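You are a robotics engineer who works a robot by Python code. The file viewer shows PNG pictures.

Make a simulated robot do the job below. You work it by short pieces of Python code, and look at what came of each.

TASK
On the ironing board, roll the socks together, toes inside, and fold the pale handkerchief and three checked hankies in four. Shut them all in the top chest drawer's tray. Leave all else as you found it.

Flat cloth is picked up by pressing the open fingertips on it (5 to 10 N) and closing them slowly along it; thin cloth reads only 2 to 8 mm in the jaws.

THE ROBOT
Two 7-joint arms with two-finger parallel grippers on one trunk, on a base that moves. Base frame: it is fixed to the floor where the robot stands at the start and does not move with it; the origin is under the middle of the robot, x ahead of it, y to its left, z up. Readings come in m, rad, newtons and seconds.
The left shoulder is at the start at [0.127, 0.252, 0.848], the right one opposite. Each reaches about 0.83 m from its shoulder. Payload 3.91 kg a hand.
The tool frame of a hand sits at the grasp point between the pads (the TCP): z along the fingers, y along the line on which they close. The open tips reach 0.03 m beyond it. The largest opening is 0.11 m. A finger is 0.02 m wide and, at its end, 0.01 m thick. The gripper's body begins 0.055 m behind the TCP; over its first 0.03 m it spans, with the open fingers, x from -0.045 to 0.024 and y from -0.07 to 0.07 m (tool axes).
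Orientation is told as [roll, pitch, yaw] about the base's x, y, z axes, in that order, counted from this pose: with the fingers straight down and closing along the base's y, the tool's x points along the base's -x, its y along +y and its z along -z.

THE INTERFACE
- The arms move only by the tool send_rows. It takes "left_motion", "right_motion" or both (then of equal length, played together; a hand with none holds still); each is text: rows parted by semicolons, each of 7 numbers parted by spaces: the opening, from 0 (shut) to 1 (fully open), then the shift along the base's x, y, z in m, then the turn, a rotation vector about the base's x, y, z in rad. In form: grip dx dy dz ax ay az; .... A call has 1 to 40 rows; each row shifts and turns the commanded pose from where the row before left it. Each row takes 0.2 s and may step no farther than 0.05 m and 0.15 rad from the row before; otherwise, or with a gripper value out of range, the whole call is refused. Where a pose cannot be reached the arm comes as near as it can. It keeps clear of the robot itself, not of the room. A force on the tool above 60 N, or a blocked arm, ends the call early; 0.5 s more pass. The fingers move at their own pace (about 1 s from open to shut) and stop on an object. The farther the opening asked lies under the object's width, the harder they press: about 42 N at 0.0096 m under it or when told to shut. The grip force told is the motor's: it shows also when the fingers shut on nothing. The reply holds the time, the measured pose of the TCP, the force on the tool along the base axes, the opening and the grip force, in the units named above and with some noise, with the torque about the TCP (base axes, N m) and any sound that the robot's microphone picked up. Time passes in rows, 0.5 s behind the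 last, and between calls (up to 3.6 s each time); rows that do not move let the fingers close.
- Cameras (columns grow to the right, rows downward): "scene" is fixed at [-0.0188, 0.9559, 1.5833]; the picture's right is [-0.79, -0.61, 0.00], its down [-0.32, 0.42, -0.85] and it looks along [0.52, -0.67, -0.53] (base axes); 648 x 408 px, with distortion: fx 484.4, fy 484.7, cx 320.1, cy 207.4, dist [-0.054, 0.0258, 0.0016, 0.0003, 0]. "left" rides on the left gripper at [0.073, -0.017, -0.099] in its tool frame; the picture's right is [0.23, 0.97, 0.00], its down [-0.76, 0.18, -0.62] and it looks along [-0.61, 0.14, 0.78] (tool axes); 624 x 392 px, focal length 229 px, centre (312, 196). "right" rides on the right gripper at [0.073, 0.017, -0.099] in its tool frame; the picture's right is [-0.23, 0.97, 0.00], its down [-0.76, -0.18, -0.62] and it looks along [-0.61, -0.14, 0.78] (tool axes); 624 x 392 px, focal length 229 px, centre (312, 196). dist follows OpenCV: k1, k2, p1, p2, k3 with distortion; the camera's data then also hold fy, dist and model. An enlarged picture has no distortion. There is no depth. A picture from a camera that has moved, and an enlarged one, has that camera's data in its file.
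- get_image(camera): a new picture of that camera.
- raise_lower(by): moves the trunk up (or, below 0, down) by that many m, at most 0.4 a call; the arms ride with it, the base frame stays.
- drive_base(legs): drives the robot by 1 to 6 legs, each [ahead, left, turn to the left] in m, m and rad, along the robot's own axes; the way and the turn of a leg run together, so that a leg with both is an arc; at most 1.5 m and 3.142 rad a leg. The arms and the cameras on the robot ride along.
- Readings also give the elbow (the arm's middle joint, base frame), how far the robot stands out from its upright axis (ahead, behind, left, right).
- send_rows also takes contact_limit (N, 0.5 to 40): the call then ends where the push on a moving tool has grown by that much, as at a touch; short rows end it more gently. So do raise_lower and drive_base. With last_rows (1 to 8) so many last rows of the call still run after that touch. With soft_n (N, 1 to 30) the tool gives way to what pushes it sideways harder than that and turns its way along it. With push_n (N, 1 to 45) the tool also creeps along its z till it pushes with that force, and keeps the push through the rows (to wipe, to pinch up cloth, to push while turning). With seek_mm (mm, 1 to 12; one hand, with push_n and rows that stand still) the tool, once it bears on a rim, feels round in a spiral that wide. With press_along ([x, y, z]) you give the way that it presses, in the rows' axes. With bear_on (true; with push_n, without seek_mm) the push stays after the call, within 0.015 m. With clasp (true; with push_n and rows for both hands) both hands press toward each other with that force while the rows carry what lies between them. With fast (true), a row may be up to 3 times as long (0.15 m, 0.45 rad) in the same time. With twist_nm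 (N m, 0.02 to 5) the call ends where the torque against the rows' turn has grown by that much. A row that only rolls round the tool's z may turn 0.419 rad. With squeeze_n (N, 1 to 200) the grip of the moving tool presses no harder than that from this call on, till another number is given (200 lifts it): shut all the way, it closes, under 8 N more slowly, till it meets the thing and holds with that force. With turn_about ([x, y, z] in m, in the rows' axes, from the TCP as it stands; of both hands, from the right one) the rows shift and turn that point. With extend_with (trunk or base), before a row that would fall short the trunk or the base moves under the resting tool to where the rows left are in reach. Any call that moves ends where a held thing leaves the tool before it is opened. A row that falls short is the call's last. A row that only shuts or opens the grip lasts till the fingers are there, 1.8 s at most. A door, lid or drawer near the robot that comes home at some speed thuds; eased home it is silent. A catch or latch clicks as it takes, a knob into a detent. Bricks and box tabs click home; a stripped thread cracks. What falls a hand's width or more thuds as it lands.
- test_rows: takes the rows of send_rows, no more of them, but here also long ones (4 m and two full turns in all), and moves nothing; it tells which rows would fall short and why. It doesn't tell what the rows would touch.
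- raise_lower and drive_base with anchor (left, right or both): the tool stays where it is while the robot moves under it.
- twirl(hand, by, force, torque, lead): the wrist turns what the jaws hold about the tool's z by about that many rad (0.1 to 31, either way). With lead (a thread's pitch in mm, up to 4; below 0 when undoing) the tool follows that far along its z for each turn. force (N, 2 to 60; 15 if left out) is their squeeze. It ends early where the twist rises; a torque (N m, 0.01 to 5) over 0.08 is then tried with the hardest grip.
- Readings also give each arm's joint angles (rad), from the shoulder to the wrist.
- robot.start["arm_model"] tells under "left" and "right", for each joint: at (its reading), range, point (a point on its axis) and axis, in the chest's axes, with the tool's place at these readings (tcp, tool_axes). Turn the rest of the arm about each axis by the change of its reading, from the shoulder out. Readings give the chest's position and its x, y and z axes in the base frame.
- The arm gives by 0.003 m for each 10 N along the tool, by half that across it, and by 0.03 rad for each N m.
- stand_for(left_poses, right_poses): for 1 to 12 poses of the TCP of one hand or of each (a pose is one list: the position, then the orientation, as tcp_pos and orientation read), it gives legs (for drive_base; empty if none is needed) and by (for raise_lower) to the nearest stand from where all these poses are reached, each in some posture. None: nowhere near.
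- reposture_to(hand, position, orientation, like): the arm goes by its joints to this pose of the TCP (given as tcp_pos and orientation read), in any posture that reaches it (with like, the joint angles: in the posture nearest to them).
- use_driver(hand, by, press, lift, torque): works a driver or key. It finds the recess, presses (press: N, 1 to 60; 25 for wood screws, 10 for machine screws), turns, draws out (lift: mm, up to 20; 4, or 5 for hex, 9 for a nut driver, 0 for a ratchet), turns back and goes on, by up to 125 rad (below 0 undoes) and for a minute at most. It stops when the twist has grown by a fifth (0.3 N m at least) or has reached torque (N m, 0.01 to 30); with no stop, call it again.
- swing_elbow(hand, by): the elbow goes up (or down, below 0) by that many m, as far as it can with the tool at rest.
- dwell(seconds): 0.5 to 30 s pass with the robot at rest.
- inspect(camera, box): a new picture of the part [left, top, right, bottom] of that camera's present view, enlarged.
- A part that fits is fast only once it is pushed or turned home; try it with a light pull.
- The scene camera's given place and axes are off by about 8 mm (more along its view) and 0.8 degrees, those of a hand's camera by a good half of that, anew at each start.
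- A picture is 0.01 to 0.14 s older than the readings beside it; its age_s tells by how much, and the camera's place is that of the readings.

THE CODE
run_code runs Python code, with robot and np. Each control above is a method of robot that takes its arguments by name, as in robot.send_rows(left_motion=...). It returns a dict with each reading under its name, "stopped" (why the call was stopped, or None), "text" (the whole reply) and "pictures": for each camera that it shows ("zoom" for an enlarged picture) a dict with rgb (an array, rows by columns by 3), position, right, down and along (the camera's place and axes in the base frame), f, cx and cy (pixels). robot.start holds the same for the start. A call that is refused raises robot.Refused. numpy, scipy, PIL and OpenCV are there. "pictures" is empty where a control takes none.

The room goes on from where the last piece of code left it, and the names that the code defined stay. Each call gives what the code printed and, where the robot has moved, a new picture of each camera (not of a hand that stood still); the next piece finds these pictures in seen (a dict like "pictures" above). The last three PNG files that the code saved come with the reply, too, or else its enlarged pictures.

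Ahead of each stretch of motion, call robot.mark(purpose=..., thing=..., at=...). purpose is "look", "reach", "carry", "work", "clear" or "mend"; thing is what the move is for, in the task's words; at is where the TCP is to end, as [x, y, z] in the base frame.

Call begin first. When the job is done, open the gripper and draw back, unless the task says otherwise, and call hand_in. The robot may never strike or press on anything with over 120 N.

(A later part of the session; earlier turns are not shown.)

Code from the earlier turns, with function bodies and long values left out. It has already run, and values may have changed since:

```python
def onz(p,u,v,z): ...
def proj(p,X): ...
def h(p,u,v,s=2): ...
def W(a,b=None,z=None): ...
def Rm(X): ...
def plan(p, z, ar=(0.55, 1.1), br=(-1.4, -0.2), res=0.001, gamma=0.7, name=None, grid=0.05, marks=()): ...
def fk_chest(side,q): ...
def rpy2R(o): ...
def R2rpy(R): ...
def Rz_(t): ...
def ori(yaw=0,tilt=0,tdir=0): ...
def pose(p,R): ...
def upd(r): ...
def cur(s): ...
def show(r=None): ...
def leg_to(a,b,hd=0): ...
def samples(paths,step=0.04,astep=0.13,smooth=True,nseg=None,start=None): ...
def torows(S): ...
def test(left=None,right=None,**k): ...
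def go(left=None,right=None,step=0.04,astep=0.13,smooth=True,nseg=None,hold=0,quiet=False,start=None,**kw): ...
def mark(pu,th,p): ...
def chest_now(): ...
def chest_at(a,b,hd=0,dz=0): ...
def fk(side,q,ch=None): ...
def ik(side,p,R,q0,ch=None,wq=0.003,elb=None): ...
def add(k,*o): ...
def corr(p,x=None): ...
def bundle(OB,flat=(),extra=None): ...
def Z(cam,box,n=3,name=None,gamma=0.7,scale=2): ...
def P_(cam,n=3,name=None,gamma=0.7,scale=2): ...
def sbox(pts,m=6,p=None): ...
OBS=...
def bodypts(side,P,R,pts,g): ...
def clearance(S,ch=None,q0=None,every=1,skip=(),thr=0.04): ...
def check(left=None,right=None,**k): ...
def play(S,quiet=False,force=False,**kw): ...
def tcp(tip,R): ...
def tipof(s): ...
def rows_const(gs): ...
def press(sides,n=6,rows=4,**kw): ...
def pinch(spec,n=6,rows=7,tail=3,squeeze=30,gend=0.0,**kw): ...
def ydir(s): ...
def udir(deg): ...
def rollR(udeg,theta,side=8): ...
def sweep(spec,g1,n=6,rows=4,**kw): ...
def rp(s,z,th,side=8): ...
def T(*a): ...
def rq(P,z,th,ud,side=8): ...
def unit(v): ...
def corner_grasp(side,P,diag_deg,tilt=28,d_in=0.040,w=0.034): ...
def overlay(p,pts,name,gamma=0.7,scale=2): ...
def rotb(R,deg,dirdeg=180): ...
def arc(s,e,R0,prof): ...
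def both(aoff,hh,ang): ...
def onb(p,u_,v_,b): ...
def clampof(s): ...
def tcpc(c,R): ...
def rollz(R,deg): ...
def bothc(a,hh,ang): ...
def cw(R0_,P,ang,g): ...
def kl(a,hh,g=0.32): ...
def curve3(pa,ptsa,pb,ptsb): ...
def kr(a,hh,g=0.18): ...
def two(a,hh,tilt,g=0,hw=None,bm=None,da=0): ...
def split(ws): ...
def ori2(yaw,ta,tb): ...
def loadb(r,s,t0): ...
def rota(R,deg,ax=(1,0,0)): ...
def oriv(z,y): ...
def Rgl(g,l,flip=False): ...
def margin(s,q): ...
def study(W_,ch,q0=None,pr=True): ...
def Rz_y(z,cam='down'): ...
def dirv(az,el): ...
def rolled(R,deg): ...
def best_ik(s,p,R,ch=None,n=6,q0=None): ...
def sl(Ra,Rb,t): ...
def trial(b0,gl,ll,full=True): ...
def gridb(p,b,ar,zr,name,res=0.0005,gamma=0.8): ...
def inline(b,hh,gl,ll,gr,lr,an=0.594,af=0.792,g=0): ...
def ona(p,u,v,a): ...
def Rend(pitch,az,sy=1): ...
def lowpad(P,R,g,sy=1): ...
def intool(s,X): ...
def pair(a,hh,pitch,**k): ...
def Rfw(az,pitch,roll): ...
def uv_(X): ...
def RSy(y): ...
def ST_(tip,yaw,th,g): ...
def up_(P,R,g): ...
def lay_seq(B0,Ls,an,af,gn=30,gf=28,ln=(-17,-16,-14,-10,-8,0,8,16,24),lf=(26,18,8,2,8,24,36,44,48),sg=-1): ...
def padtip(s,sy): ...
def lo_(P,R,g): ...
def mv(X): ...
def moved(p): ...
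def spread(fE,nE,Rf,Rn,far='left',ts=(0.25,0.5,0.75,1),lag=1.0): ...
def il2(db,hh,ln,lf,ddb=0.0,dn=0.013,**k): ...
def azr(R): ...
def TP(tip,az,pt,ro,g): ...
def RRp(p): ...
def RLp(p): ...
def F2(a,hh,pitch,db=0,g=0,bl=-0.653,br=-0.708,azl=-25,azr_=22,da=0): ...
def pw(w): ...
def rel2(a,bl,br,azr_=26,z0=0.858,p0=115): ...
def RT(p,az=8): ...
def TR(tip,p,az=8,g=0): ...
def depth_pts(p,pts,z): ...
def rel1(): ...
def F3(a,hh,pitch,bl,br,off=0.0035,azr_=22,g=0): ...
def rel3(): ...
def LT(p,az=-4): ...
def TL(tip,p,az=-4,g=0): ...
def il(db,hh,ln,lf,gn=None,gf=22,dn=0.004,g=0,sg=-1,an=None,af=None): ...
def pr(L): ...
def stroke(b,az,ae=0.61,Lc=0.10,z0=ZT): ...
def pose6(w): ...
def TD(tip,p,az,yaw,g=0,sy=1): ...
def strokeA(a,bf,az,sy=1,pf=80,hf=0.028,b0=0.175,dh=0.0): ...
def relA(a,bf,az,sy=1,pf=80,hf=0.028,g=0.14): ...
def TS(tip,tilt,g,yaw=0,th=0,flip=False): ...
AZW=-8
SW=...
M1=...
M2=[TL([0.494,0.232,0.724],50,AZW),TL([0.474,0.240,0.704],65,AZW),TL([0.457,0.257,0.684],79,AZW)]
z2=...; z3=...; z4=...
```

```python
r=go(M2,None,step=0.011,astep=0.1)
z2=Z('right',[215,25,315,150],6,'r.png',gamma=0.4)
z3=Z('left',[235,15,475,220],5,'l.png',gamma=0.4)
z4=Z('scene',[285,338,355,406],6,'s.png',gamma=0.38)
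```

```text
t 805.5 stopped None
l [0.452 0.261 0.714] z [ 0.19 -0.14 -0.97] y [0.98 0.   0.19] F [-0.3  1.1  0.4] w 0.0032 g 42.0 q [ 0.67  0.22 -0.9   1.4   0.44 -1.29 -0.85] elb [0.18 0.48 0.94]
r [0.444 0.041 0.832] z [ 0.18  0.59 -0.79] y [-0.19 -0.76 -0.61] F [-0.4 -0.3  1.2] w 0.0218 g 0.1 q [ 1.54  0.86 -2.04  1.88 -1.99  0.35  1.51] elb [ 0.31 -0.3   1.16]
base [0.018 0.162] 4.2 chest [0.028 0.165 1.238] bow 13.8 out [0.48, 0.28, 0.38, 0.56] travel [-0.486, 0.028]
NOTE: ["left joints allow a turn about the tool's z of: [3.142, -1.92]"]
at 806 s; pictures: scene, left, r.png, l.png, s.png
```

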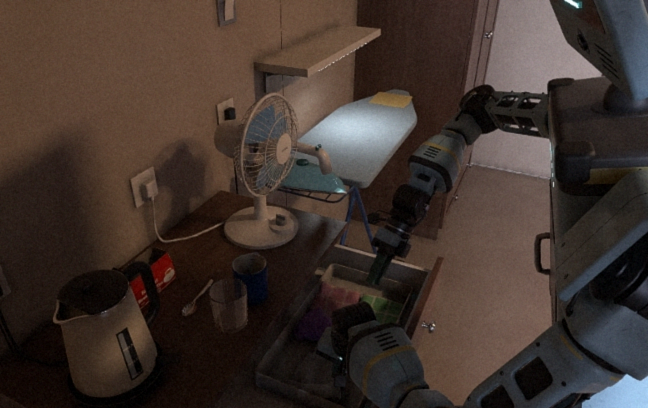

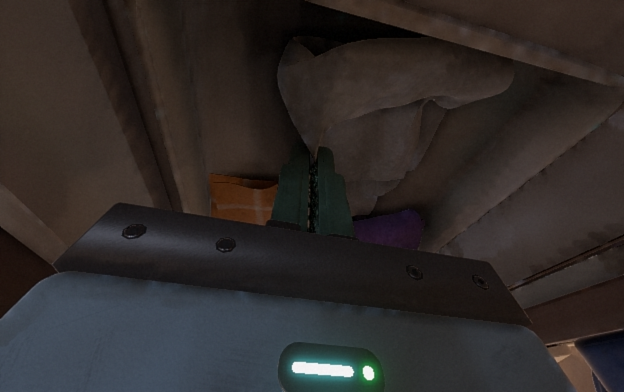

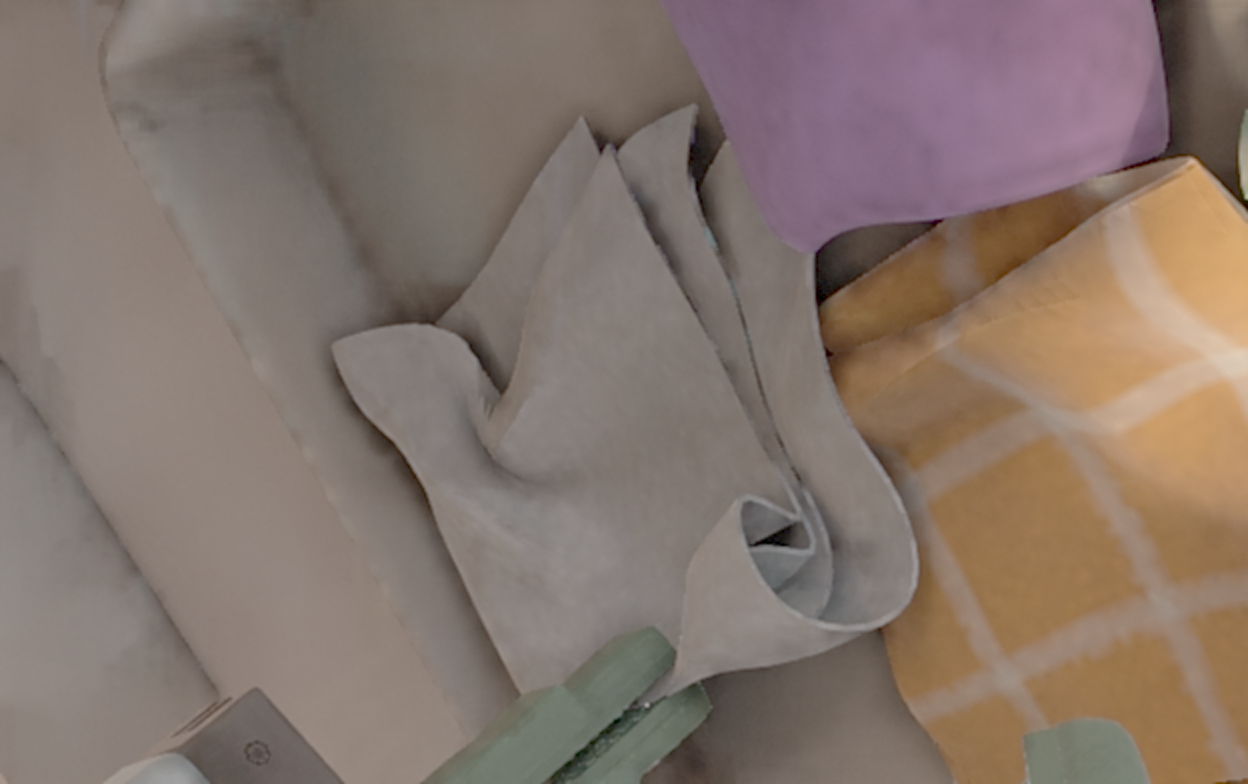

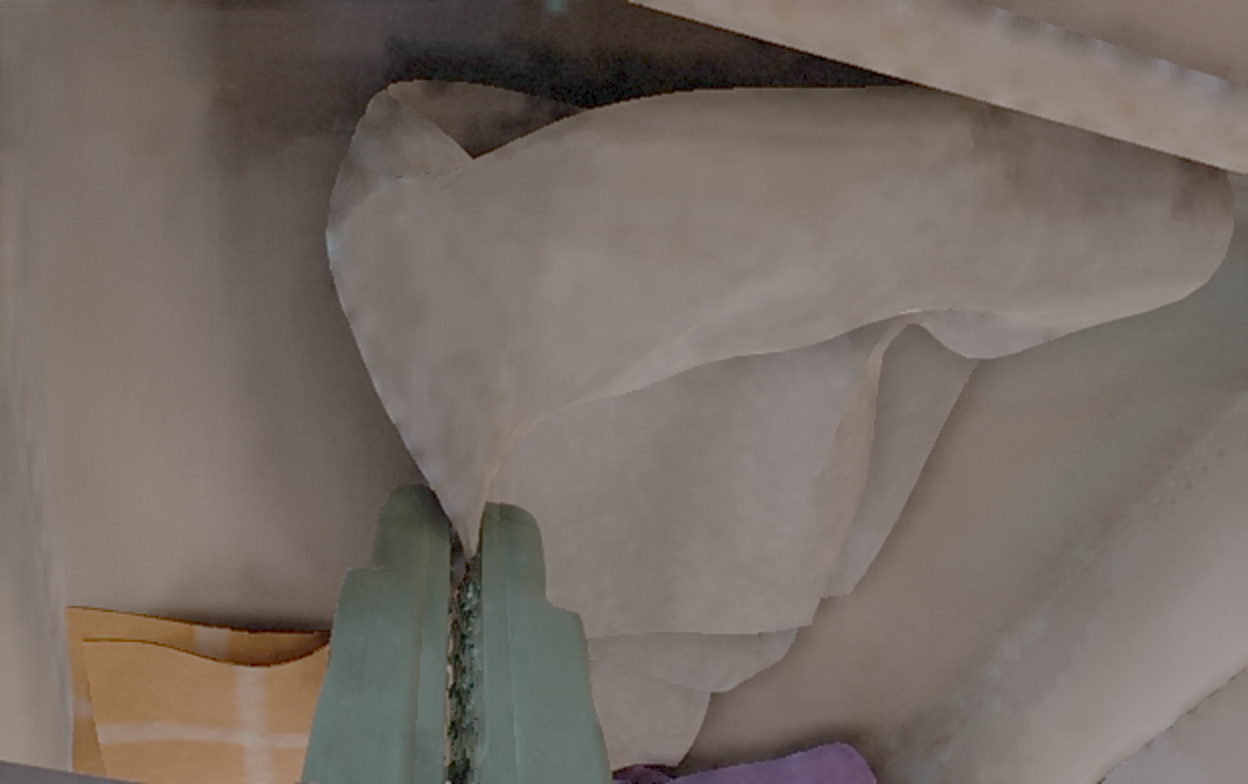

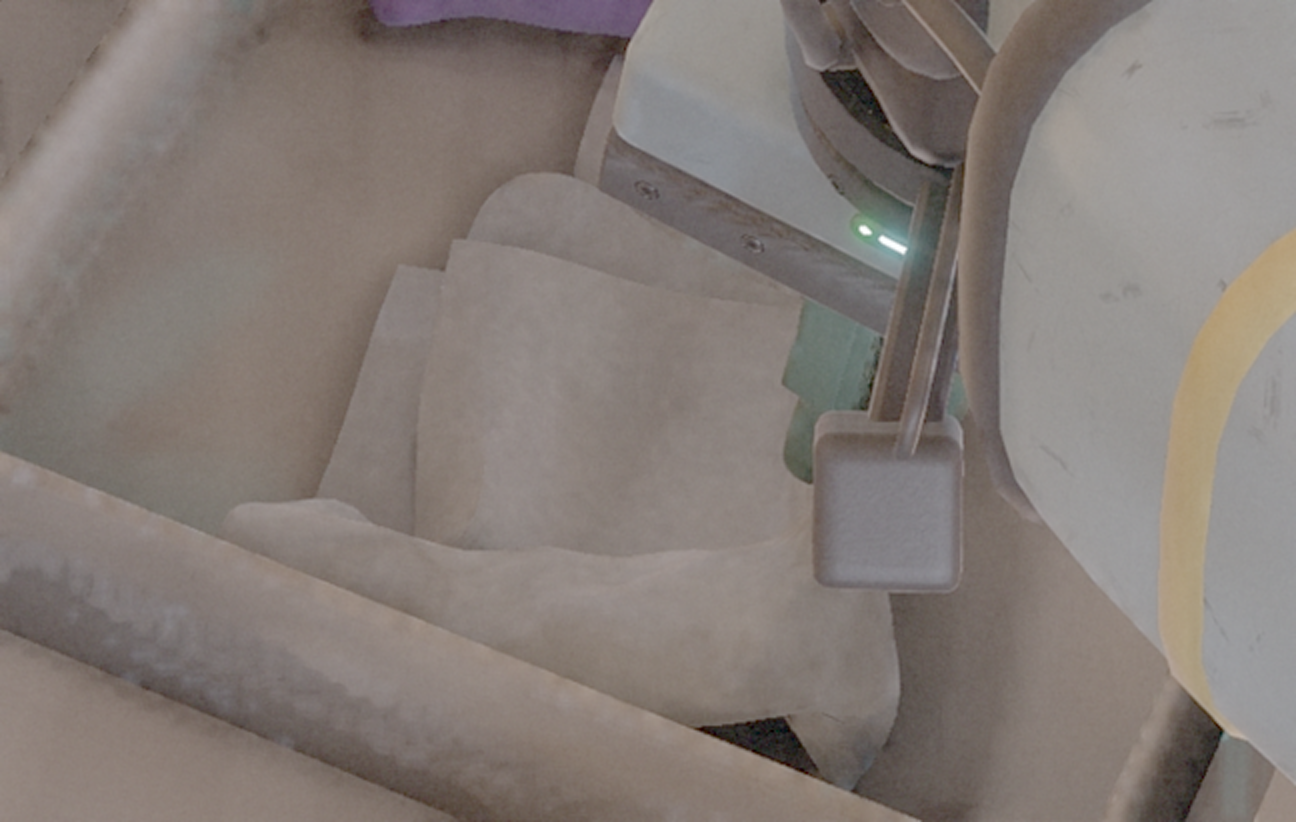

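```python
print(OBS.keys() if hasattr(OBS,'keys') else OBS)
pr=P_('right',1,'r.png',1.0)
pl=P_('left',1,'l.png',1.0)
ps=P_('scene',1,'s.png',1.0)
```

```text
dict_keys(['shelf', 'wall', 'brk1', 'brk2', 'ironbody', 'ironhandle', 'fan', 'ward', 'board', 'chest', 'dfront', 'dside', 'rimN', 'rimR', 'rimL', 'rimF', 'dinner', 'socks', 'col1', 'orange'])
at 806 s; pictures: r.png, l.png, s.png
```

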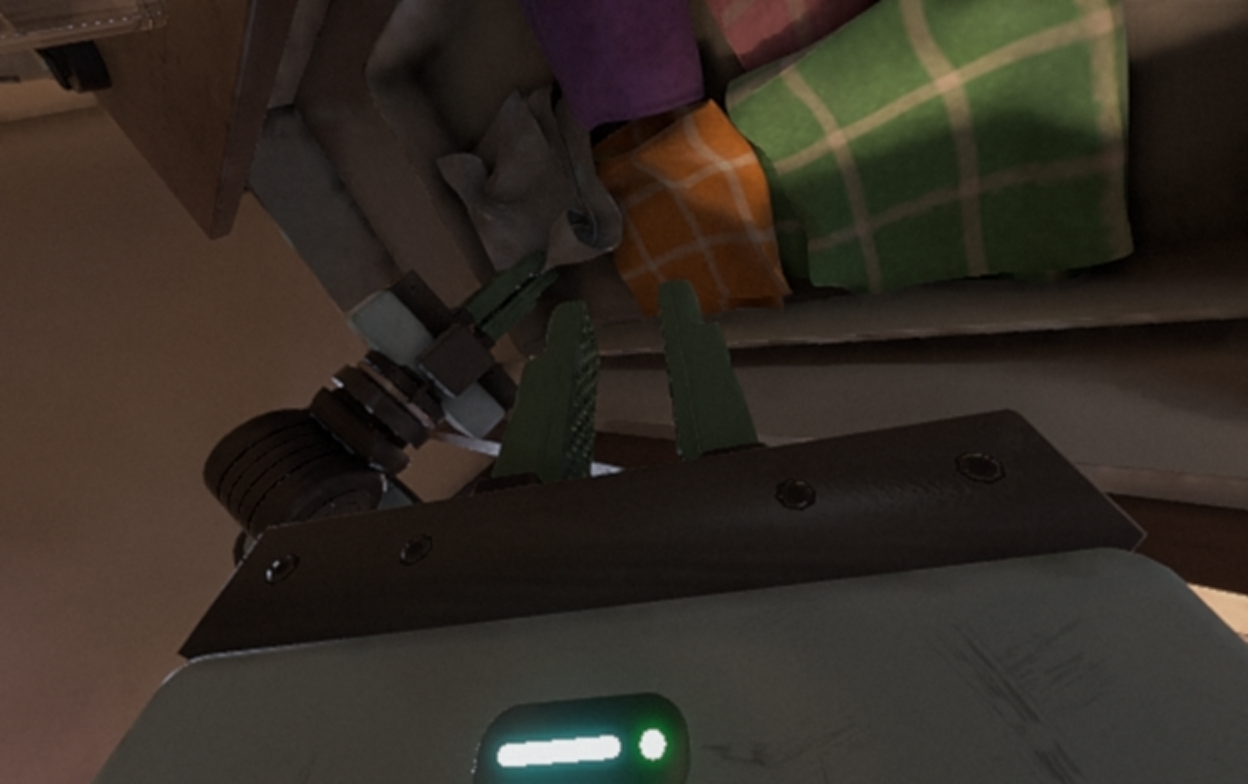

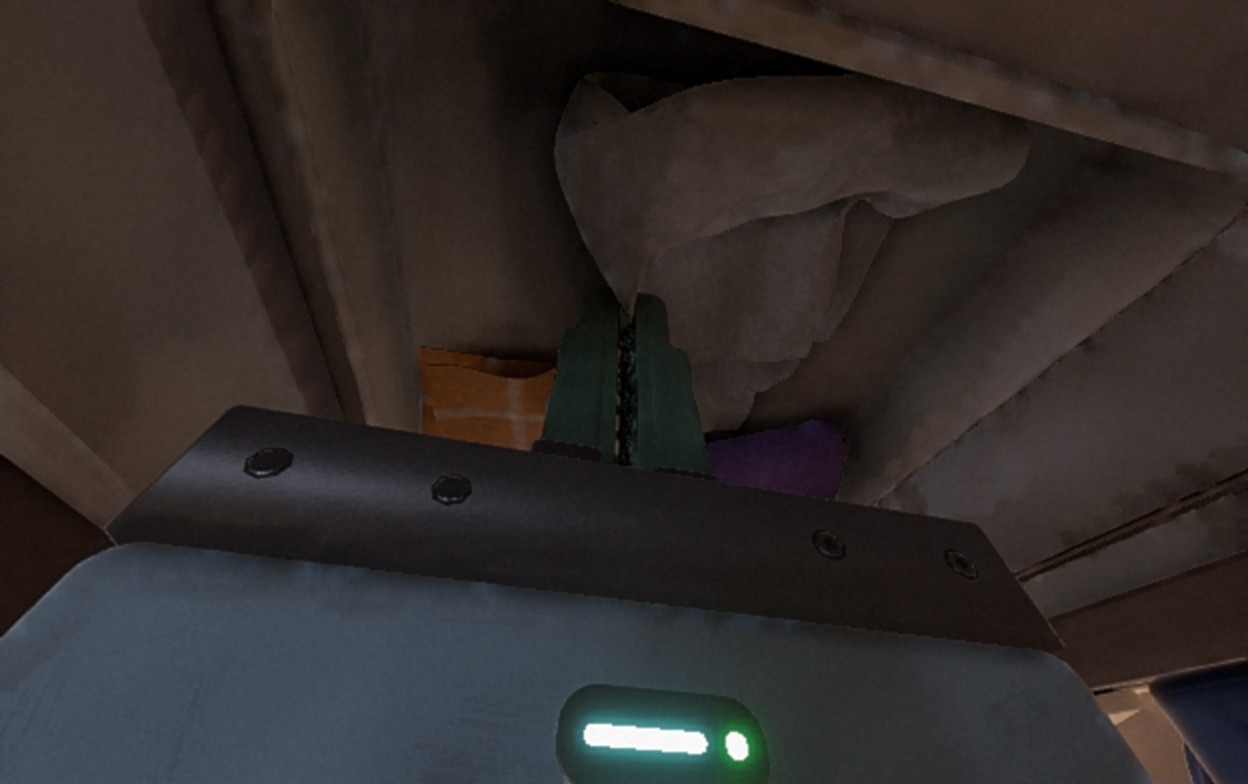

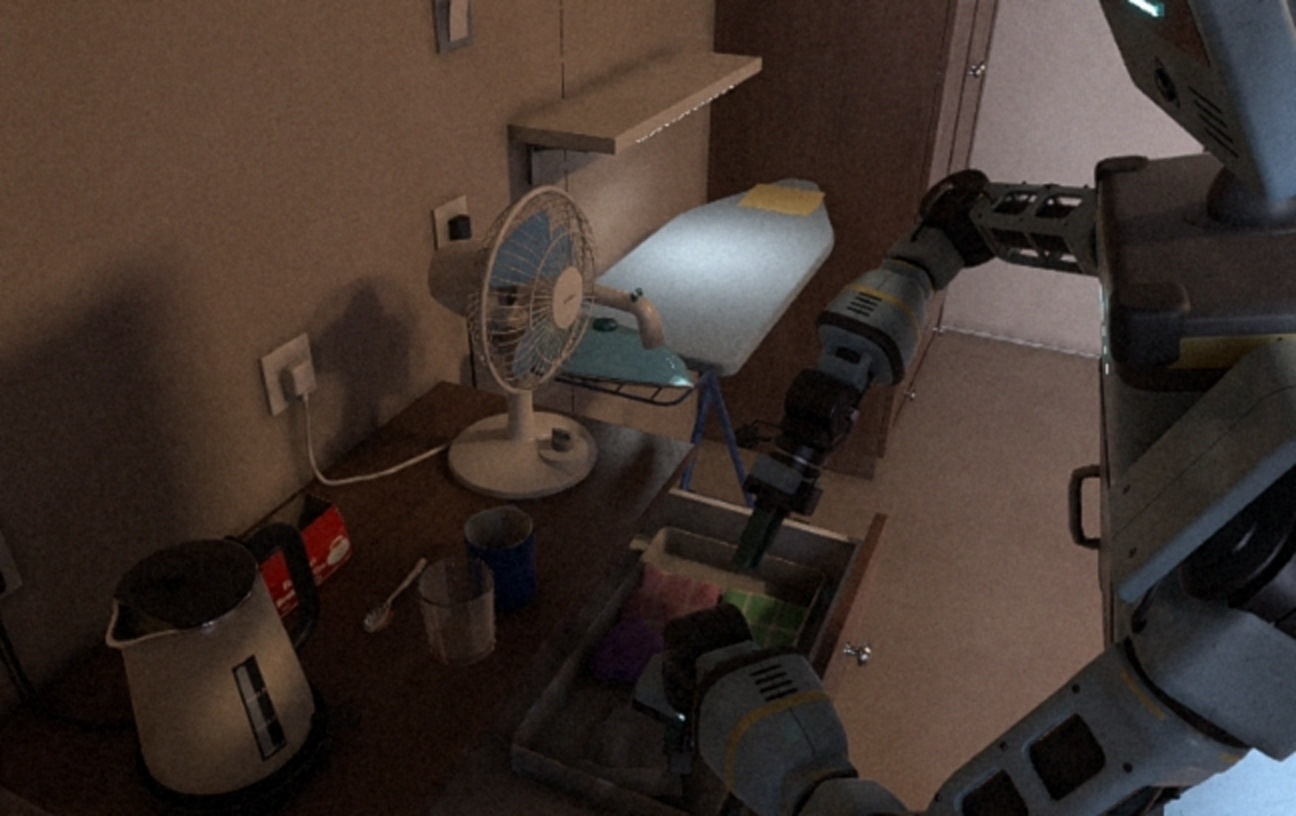

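```python
zr=Z('right',[170,0,340,150],4,'zr.png',0.55)
zl=Z('left',[260,10,540,230],4,'zl.png',0.55)
zs=Z('scene',[250,260,420,408],4,'zs.png',0.55)
show()
print(OBS)
try: print('SW',SW)
except Exception as e: print(e)
```

```text
t 805.5 stopped None
l [0.452 0.261 0.714] z [ 0.19 -0.14 -0.97] y [0.98 0.   0.19] F [-0.3  1.1  0.4] w 0.0032 g 42.0 q [ 0.67  0.22 -0.9   1.4   0.44 -1.29 -0.85] elb [0.18 0.48 0.94]
r [0.444 0.041 0.832] z [ 0.18  0.59 -0.79] y [-0.19 -0.76 -0.61] F [-0.4 -0.3  1.2] w 0.0218 g 0.1 q [ 1.54  0.86 -2.04  1.88 -1.99  0.35  1.51] elb [ 0.31 -0.3   1.16]
base [0.018 0.162] 4.2 chest [0.028 0.165 1.238] bow 13.8 out [0.48, 0.28, 0.38, 0.56] travel [-0.486, 0.028]
NOTE: ["left joints allow a turn about the tool's z of: [3.142, -1.92]"]
{'shelf': ([0.865, -1.165, 1.117], [1.07, -0.44, 1.151]), 'wall': ([1.068, -2, 0], [1.2, 1, 2]), 'brk1': ([0.93, -0.52, 1.09], [1.07, -0.48, 1.125]), 'brk2': ([0.93, -1.12, 1.09], [1.07, -1.08, 1.125]), 'ironbody': ([0.66, -0.378, 0.8], [0.93, -0.22, 0.885]), 'ironhandle': ([0.715, -0.32, 0.85], [0.93, -0.27, 0.972]), 'fan': ([0.68, -0.17, 0.8], [0.97, 0.12, 1.23]), 'ward': ([0.49, -2.2, 0], [1.07, -1.36, 2]), 'board': ([0.615, -1.33, 0.79], [0.968, -0.375, 0.832]), 'chest': ([0.612, -0.185, 0.765], [1.07, 0.69, 0.798]), 'dfront': ([0.3, -0.17, 0.59], [0.339, 0.66, 0.772]), 'dside': ([0.33, -0.14, 0.6], [0.62, -0.119, 0.75]), 'rimN': ([0.376, -0.1, 0.65], [0.386, 0.345, 0.708]), 'rimR': ([0.38, -0.098, 0.65], [0.635, -0.088, 0.708]), 'rimL': ([0.38, 0.338, 0.65], [0.635, 0.348, 0.708]), 'rimF': ([0.622, -0.1, 0.65], [0.632, 0.345, 0.708]), 'dinner': ([0.33, -0.14, 0.6], [0.351, 0.64, 0.75]), 'socks': ([0.505, 0.08, 0.658], [0.62, 0.175, 0.715]), 'col1': ([0.386, -0.055, 0.658], [0.62, 0.09, 0.685]), 'orange': ([0.386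, 0.08, 0.658], [0.505, 0.205, 0.69])}
SW [(array([0.525, 0.258, 0.787]), array([[-0.1  ,  0.412,  0.906],
       [ 0.993,  0.095,  0.066],
       [-0.059,  0.906, -0.419]]), 0), (array([0.497, 0.259, 0.766]), array([[-0.11 ,  0.545,  0.831],
       [ 0.991,  0.126,  0.049],
       [-0.078,  0.829, -0.554]]), 0), (array([0.475, 0.262, 0.747]), array([[-0.136,  0.746,  0.652],
       [ 0.985,  0.172,  0.008],
       [-0.107,  0.643, -0.759]]), 0), (array([0.459, 0.265, 0.732]), array([[-0.168,  0.89 ,  0.424],
       [ 0.978,  0.206, -0.045],
       [-0.127,  0.407, -0.905]]), 0), (array([0.45 , 0.266, 0.721]), array([[-0.199,  0.96 ,  0.199],
       [ 0.97 ,  0.222, -0.097],
       [-0.137,  0.174, -0.975]]), 0)]
at 806 s; pictures: zr.png, zl.png, zs.png
```

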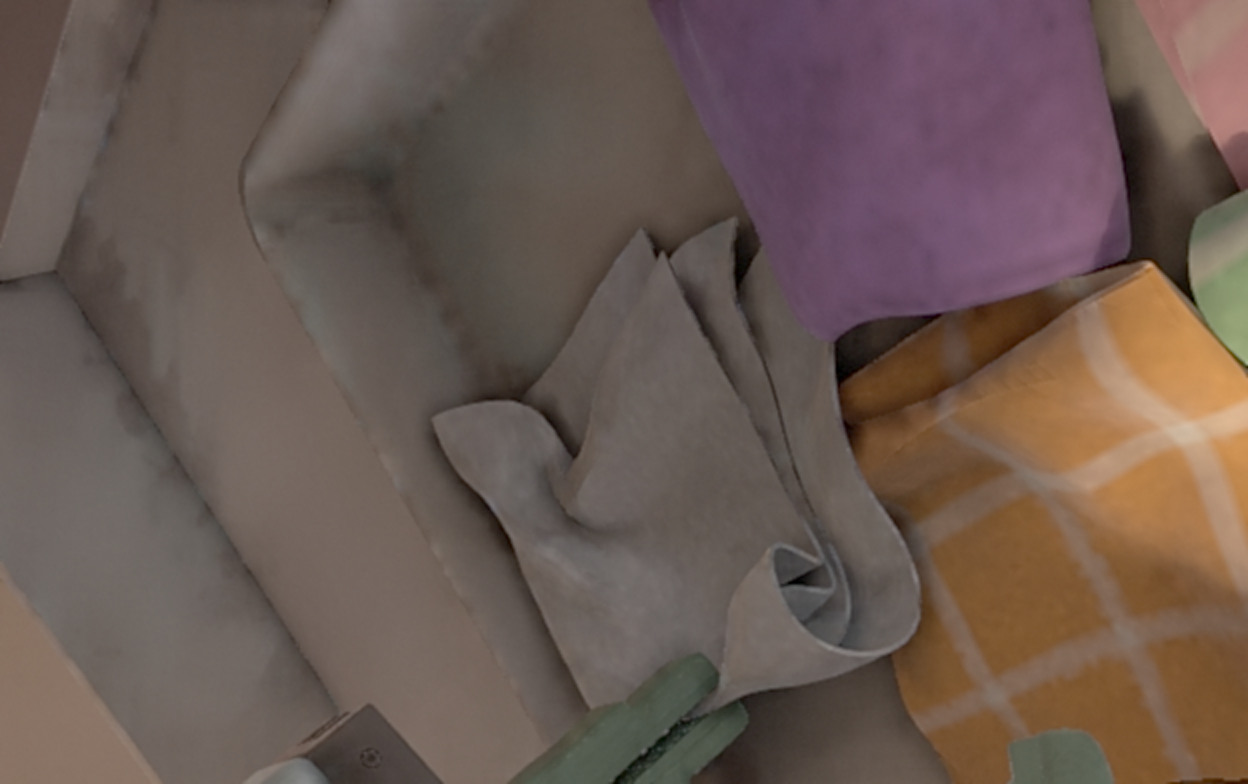

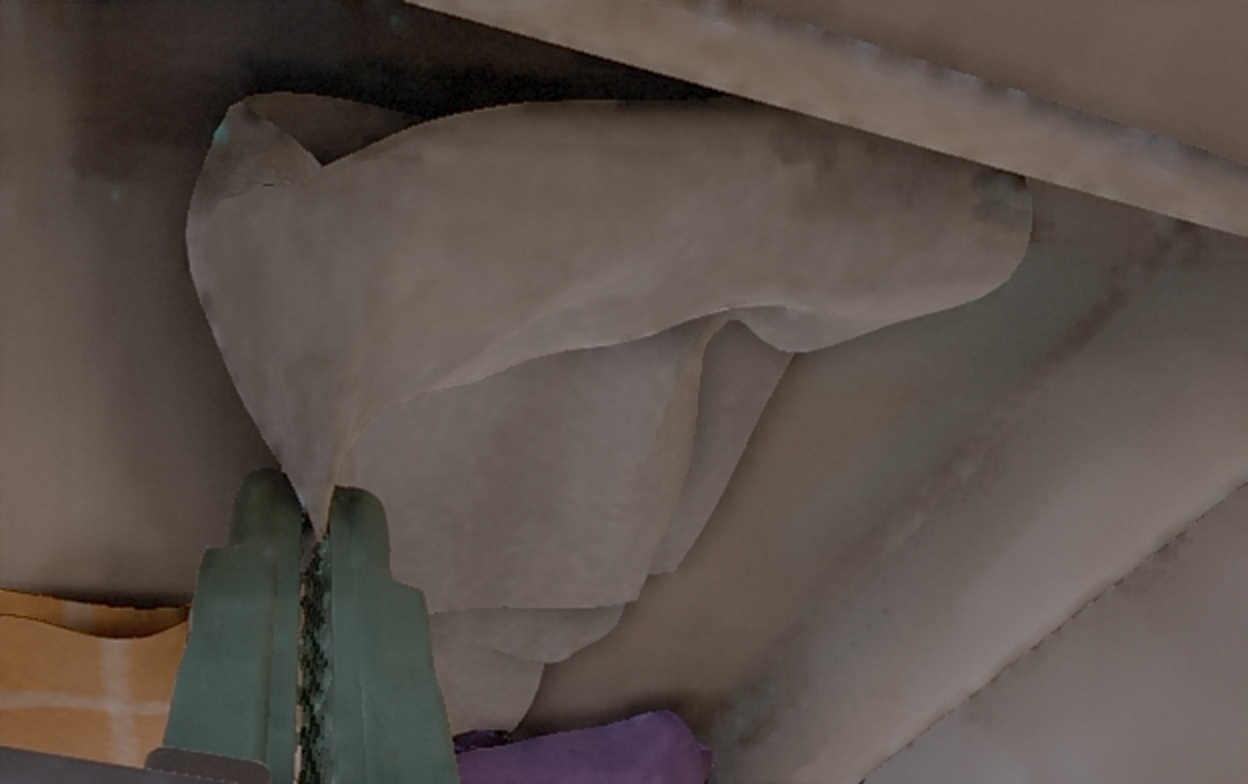

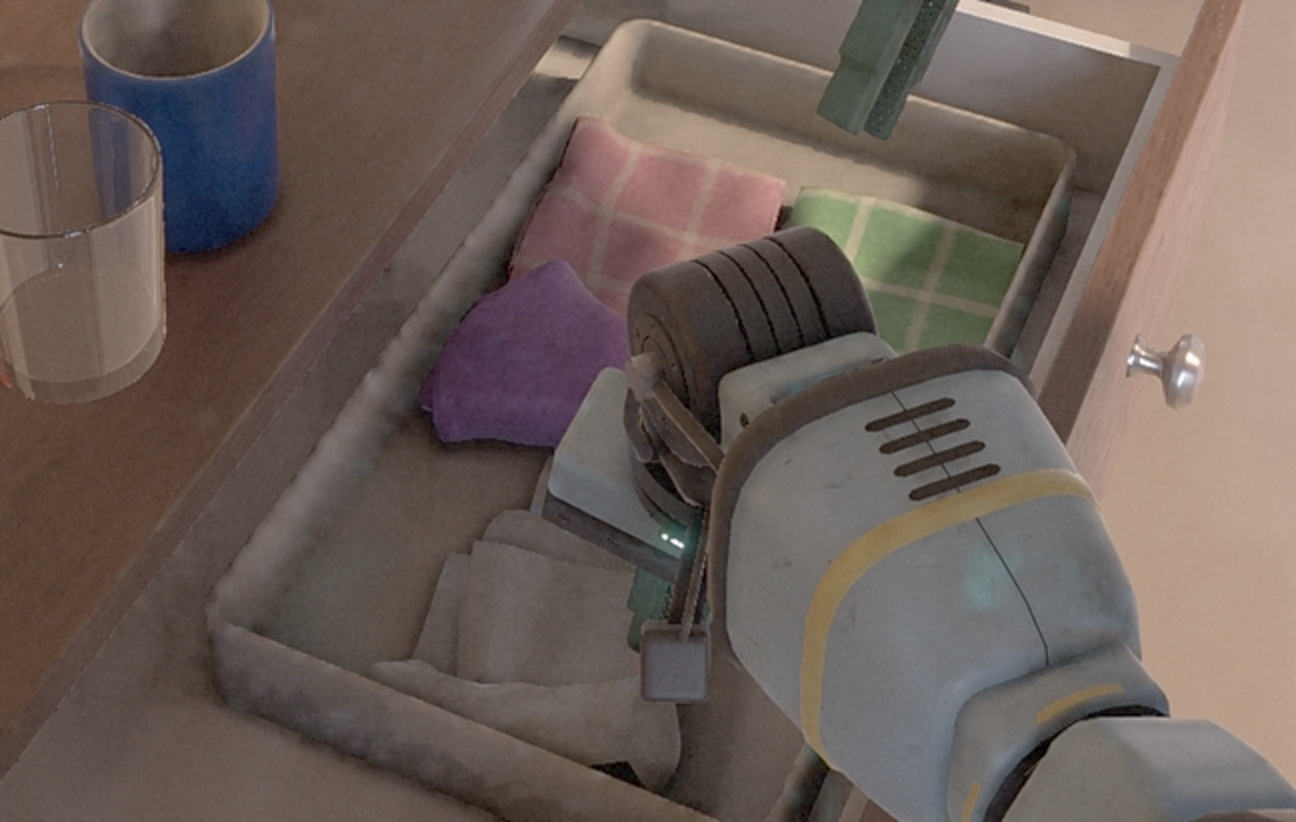

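```python
t0=tipof('left');print(t0,AZW)
p0,R0=cur('left')
WP=[(p0,R0,0.14),TL(t0+[-0.007,0,0.004],79,AZW,0.15),TL(t0+[-0.012,0,0.026],79,AZW,0.16),TL(t0+[0.0,0,0.08],76,AZW,0.22)]
print(check(WP,None,step=[0.04,0.01,0.012,0.03]))
```

```text
[0.457 0.257 0.684] -8
TEST 6 rows: every row is in reach
left ik err 0.0000 q [ 0.69  0.28 -0.87  1.68  0.44 -1.48 -0.78] elb [0.18 0.5  0.95]
right ik err 0.0000 q [ 1.54  0.86 -2.04  1.88 -1.99  0.34  1.51] elb [ 0.31 -0.3   1.16]
hands (0.16, 'body', 'body', 6)
near: {('left', 'dfront'): (0.023, 'body', 4), ('left', 'dinner'): (0.016, 'body', 2), ('left', 'rimN'): (0.038, 'fing', 2)}
True
at 806 s; pictures: scene
```

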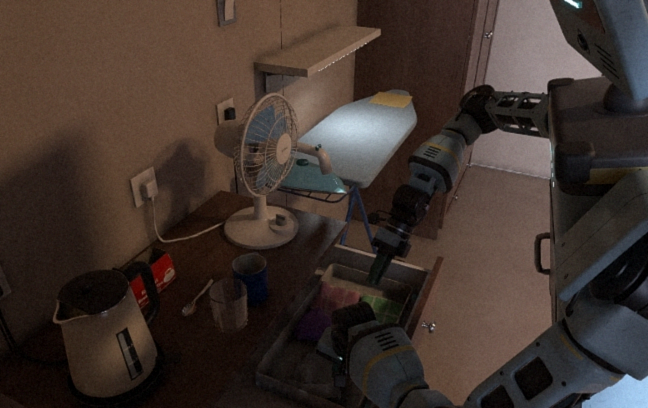

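```python
mark('clear','pale handkerchief',WP[-1][0])
go(WP,None,step=[0.04,0.01,0.012,0.03])
zr=Z('right',[170,0,340,150],4,'zr.png',0.55)
pl=P_('left',4,'l.png',0.55)
zs=Z('scene',[250,260,420,408],4,'zs.png',0.55)
```

```text
t 807.6 stopped None
l [0.449 0.262 0.793] z [ 0.24 -0.14 -0.96] y [ 0.97 -0.    0.24] F [-0.2  1.2 -0.3] w 0.0243 g 0.1 q [ 0.68  0.29 -0.87  1.68  0.44 -1.48 -0.78] elb [0.18 0.5  0.95]
r [0.444 0.041 0.832] z [ 0.18  0.59 -0.79] y [-0.19 -0.76 -0.61] F [-0.5 -0.4  1.1] w 0.0218 g 0.0 q [ 1.54  0.86 -2.04  1.88 -1.99  0.35  1.51] elb [ 0.31 -0.3   1.16]
base [0.018 0.162] 4.2 chest [0.028 0.165 1.238] bow 13.8 out [0.48, 0.28, 0.4, 0.56] travel [-0.486, 0.028]
NOTE: ["left joints allow a turn about the tool's z of: [3.316, -1.92]"]
at 808 s; pictures: scene, left, zr.png, l.png, zs.png
```

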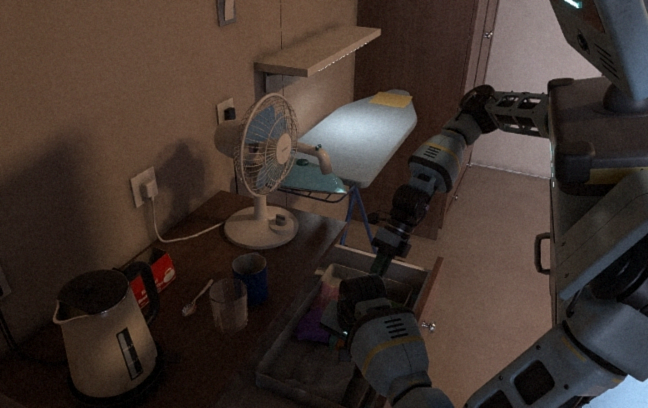

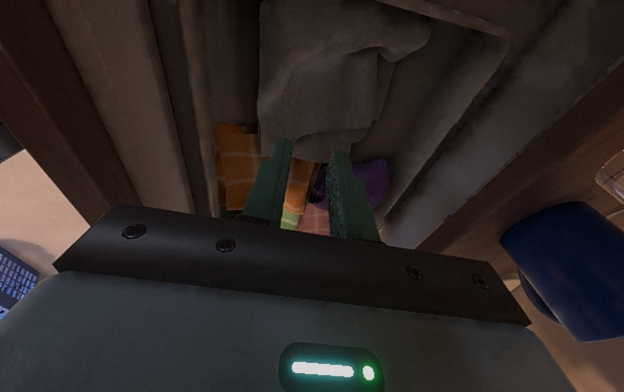

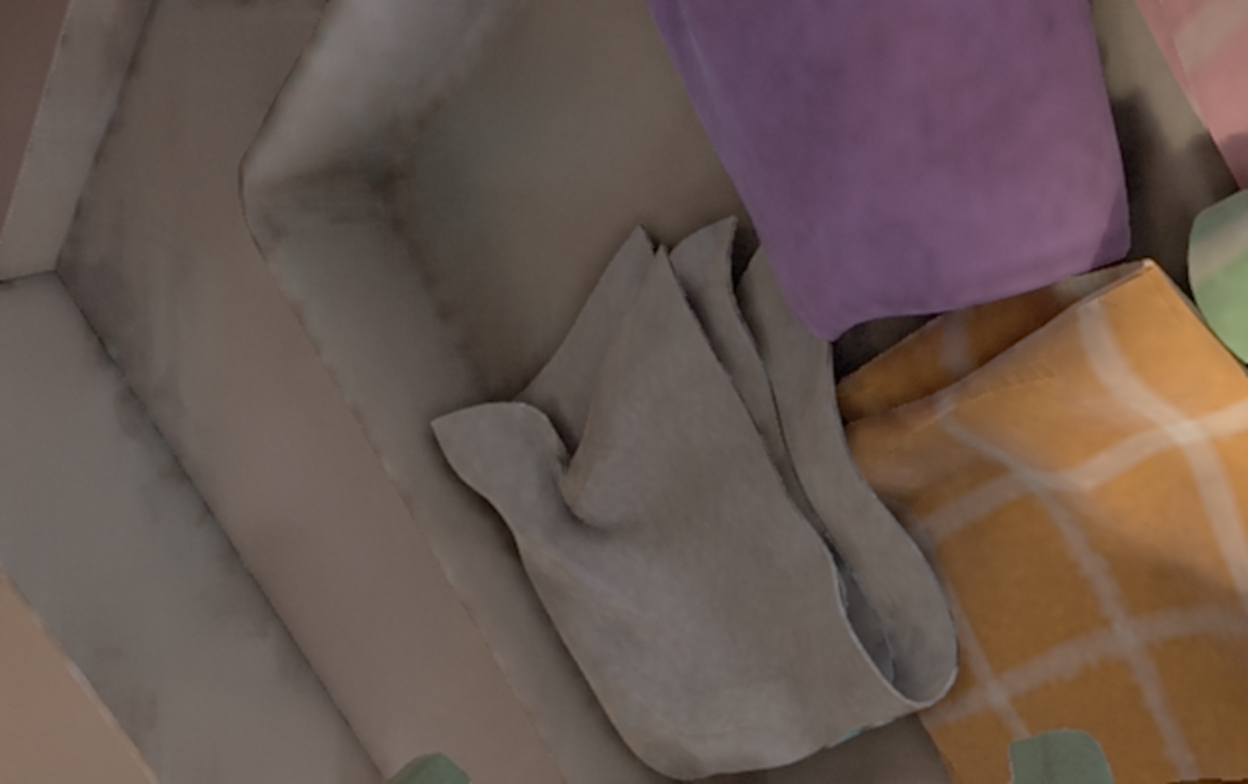

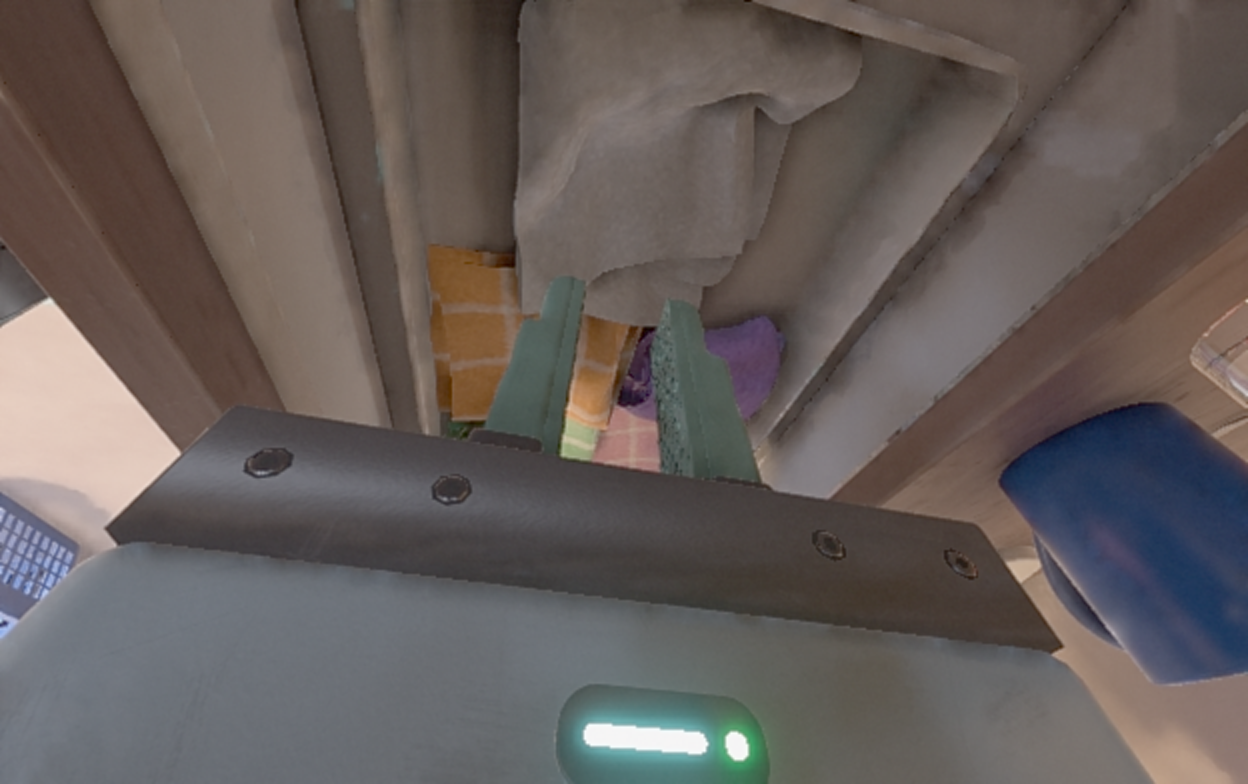

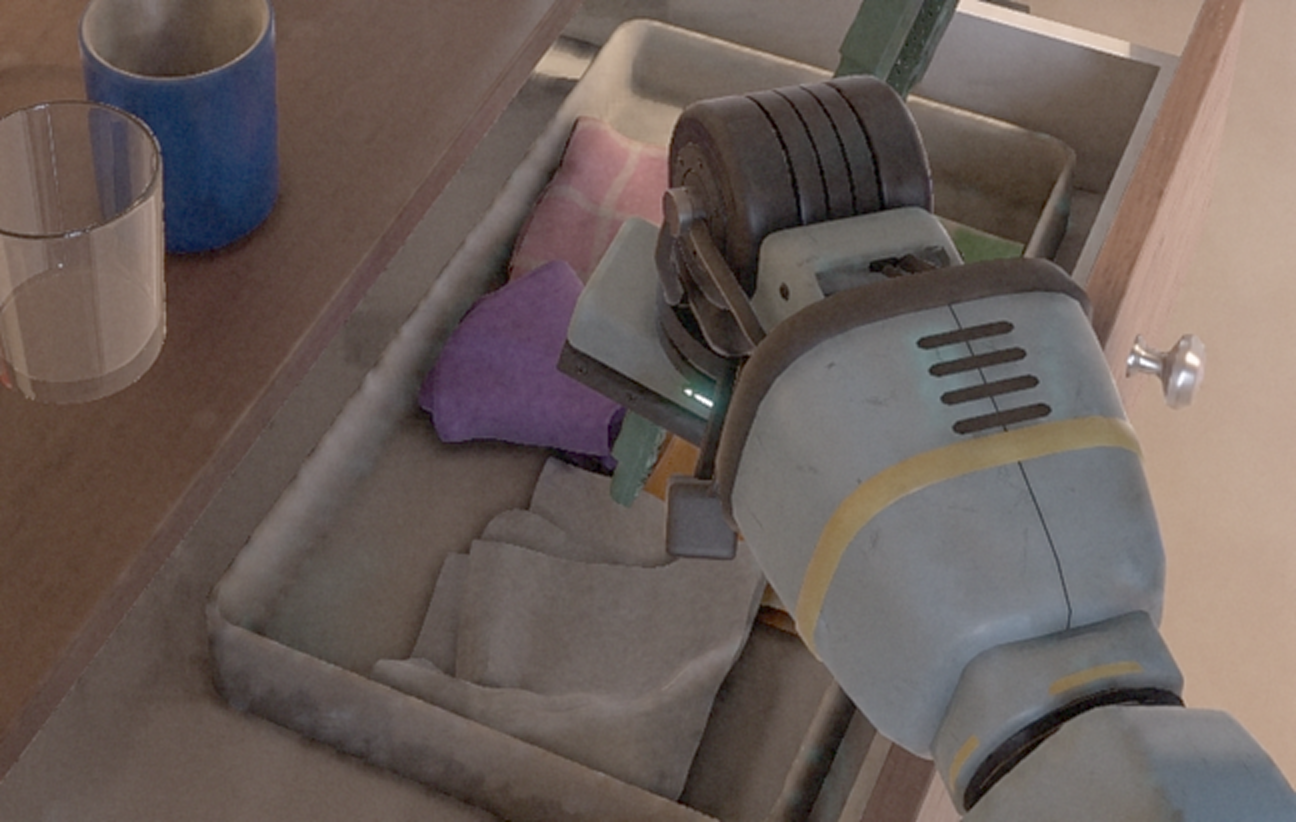

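```python
zl=Z('left',[210,0,470,190],5,'zl.png',0.5)
zs2=Z('scene',[290,325,380,400],5,'zs2.png',0.5)
print(zs2['rgb'].shape, zl['rgb'].shape)
```

```text
(411, 648, 3) (392, 624, 3)
at 808 s; pictures: zl.png, zs2.png
```

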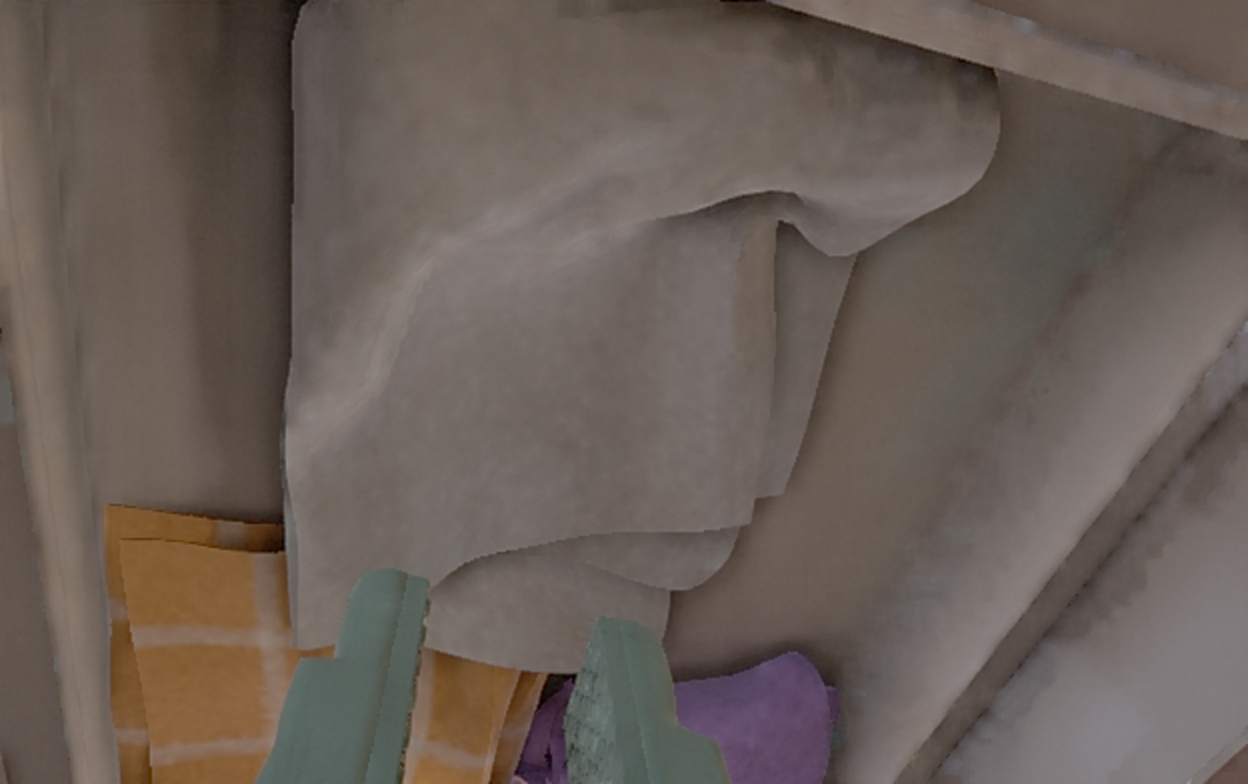

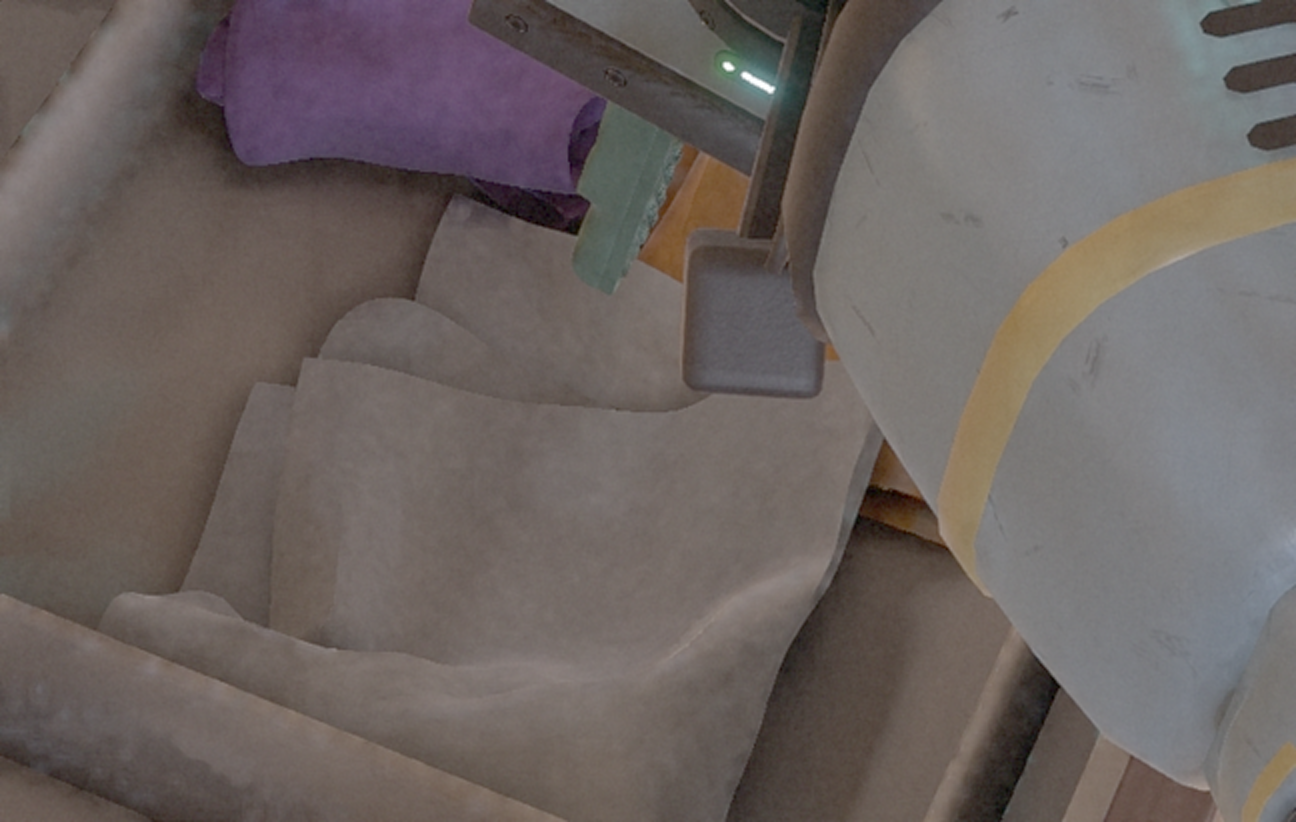

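```python
C={'top':[(zr,662,246),(zl,751,523),(zs2,304,358)],
'third':[(zr,640,226),(zl,782,495),(zs2,257,381)],
'second':[(zr,735,216),(zl,700,586),(zs2,385,298)],
'bottom':[(zr,768,240),(zs2,457,195)],
'tubeend':[(zr,432,425),(zl,997,72),(zs2,100,630)],
'pleat':[(zr,570,462),(zl,778,215),(zs2,270,628)],
'loopraw':[(zr,935,705),(zl,297,650)],
'3edge':[(zr,517,401),(zl,857,254),(zs2,182,590)],
}
for k,v in C.items():
    X,e=T(*[h(*x) for x in v]);print(k,X.round(4),np.round(e,4),'| pair R-L',T(*[h(*x) for x in v[:2]])[0].round(4),'| onz',[Rm(onz(x[0],x[1]/2,x[2]/2,0.664)).round(3)[:2] for x in v])
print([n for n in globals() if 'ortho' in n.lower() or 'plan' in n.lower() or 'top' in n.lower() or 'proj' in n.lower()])
```

```text
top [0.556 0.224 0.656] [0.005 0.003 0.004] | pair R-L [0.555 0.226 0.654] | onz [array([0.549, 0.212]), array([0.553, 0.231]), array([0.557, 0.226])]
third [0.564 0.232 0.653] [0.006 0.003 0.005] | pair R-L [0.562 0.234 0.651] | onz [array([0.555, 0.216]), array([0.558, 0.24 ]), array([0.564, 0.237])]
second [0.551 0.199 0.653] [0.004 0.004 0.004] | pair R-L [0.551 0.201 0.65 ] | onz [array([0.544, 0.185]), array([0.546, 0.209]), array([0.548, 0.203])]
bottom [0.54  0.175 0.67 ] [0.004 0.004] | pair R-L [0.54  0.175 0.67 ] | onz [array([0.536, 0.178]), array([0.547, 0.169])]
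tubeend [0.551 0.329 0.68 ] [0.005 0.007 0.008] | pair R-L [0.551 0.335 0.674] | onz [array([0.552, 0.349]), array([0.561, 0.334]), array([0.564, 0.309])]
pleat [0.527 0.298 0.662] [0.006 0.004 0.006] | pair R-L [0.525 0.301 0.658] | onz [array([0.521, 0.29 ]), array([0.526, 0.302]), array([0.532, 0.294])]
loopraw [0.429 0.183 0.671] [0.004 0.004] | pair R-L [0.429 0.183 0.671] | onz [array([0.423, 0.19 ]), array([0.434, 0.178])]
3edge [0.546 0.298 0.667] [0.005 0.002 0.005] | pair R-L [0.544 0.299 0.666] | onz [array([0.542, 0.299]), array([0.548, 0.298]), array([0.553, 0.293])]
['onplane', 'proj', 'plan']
at 808 s; pictures: none, as the robot has not moved
```

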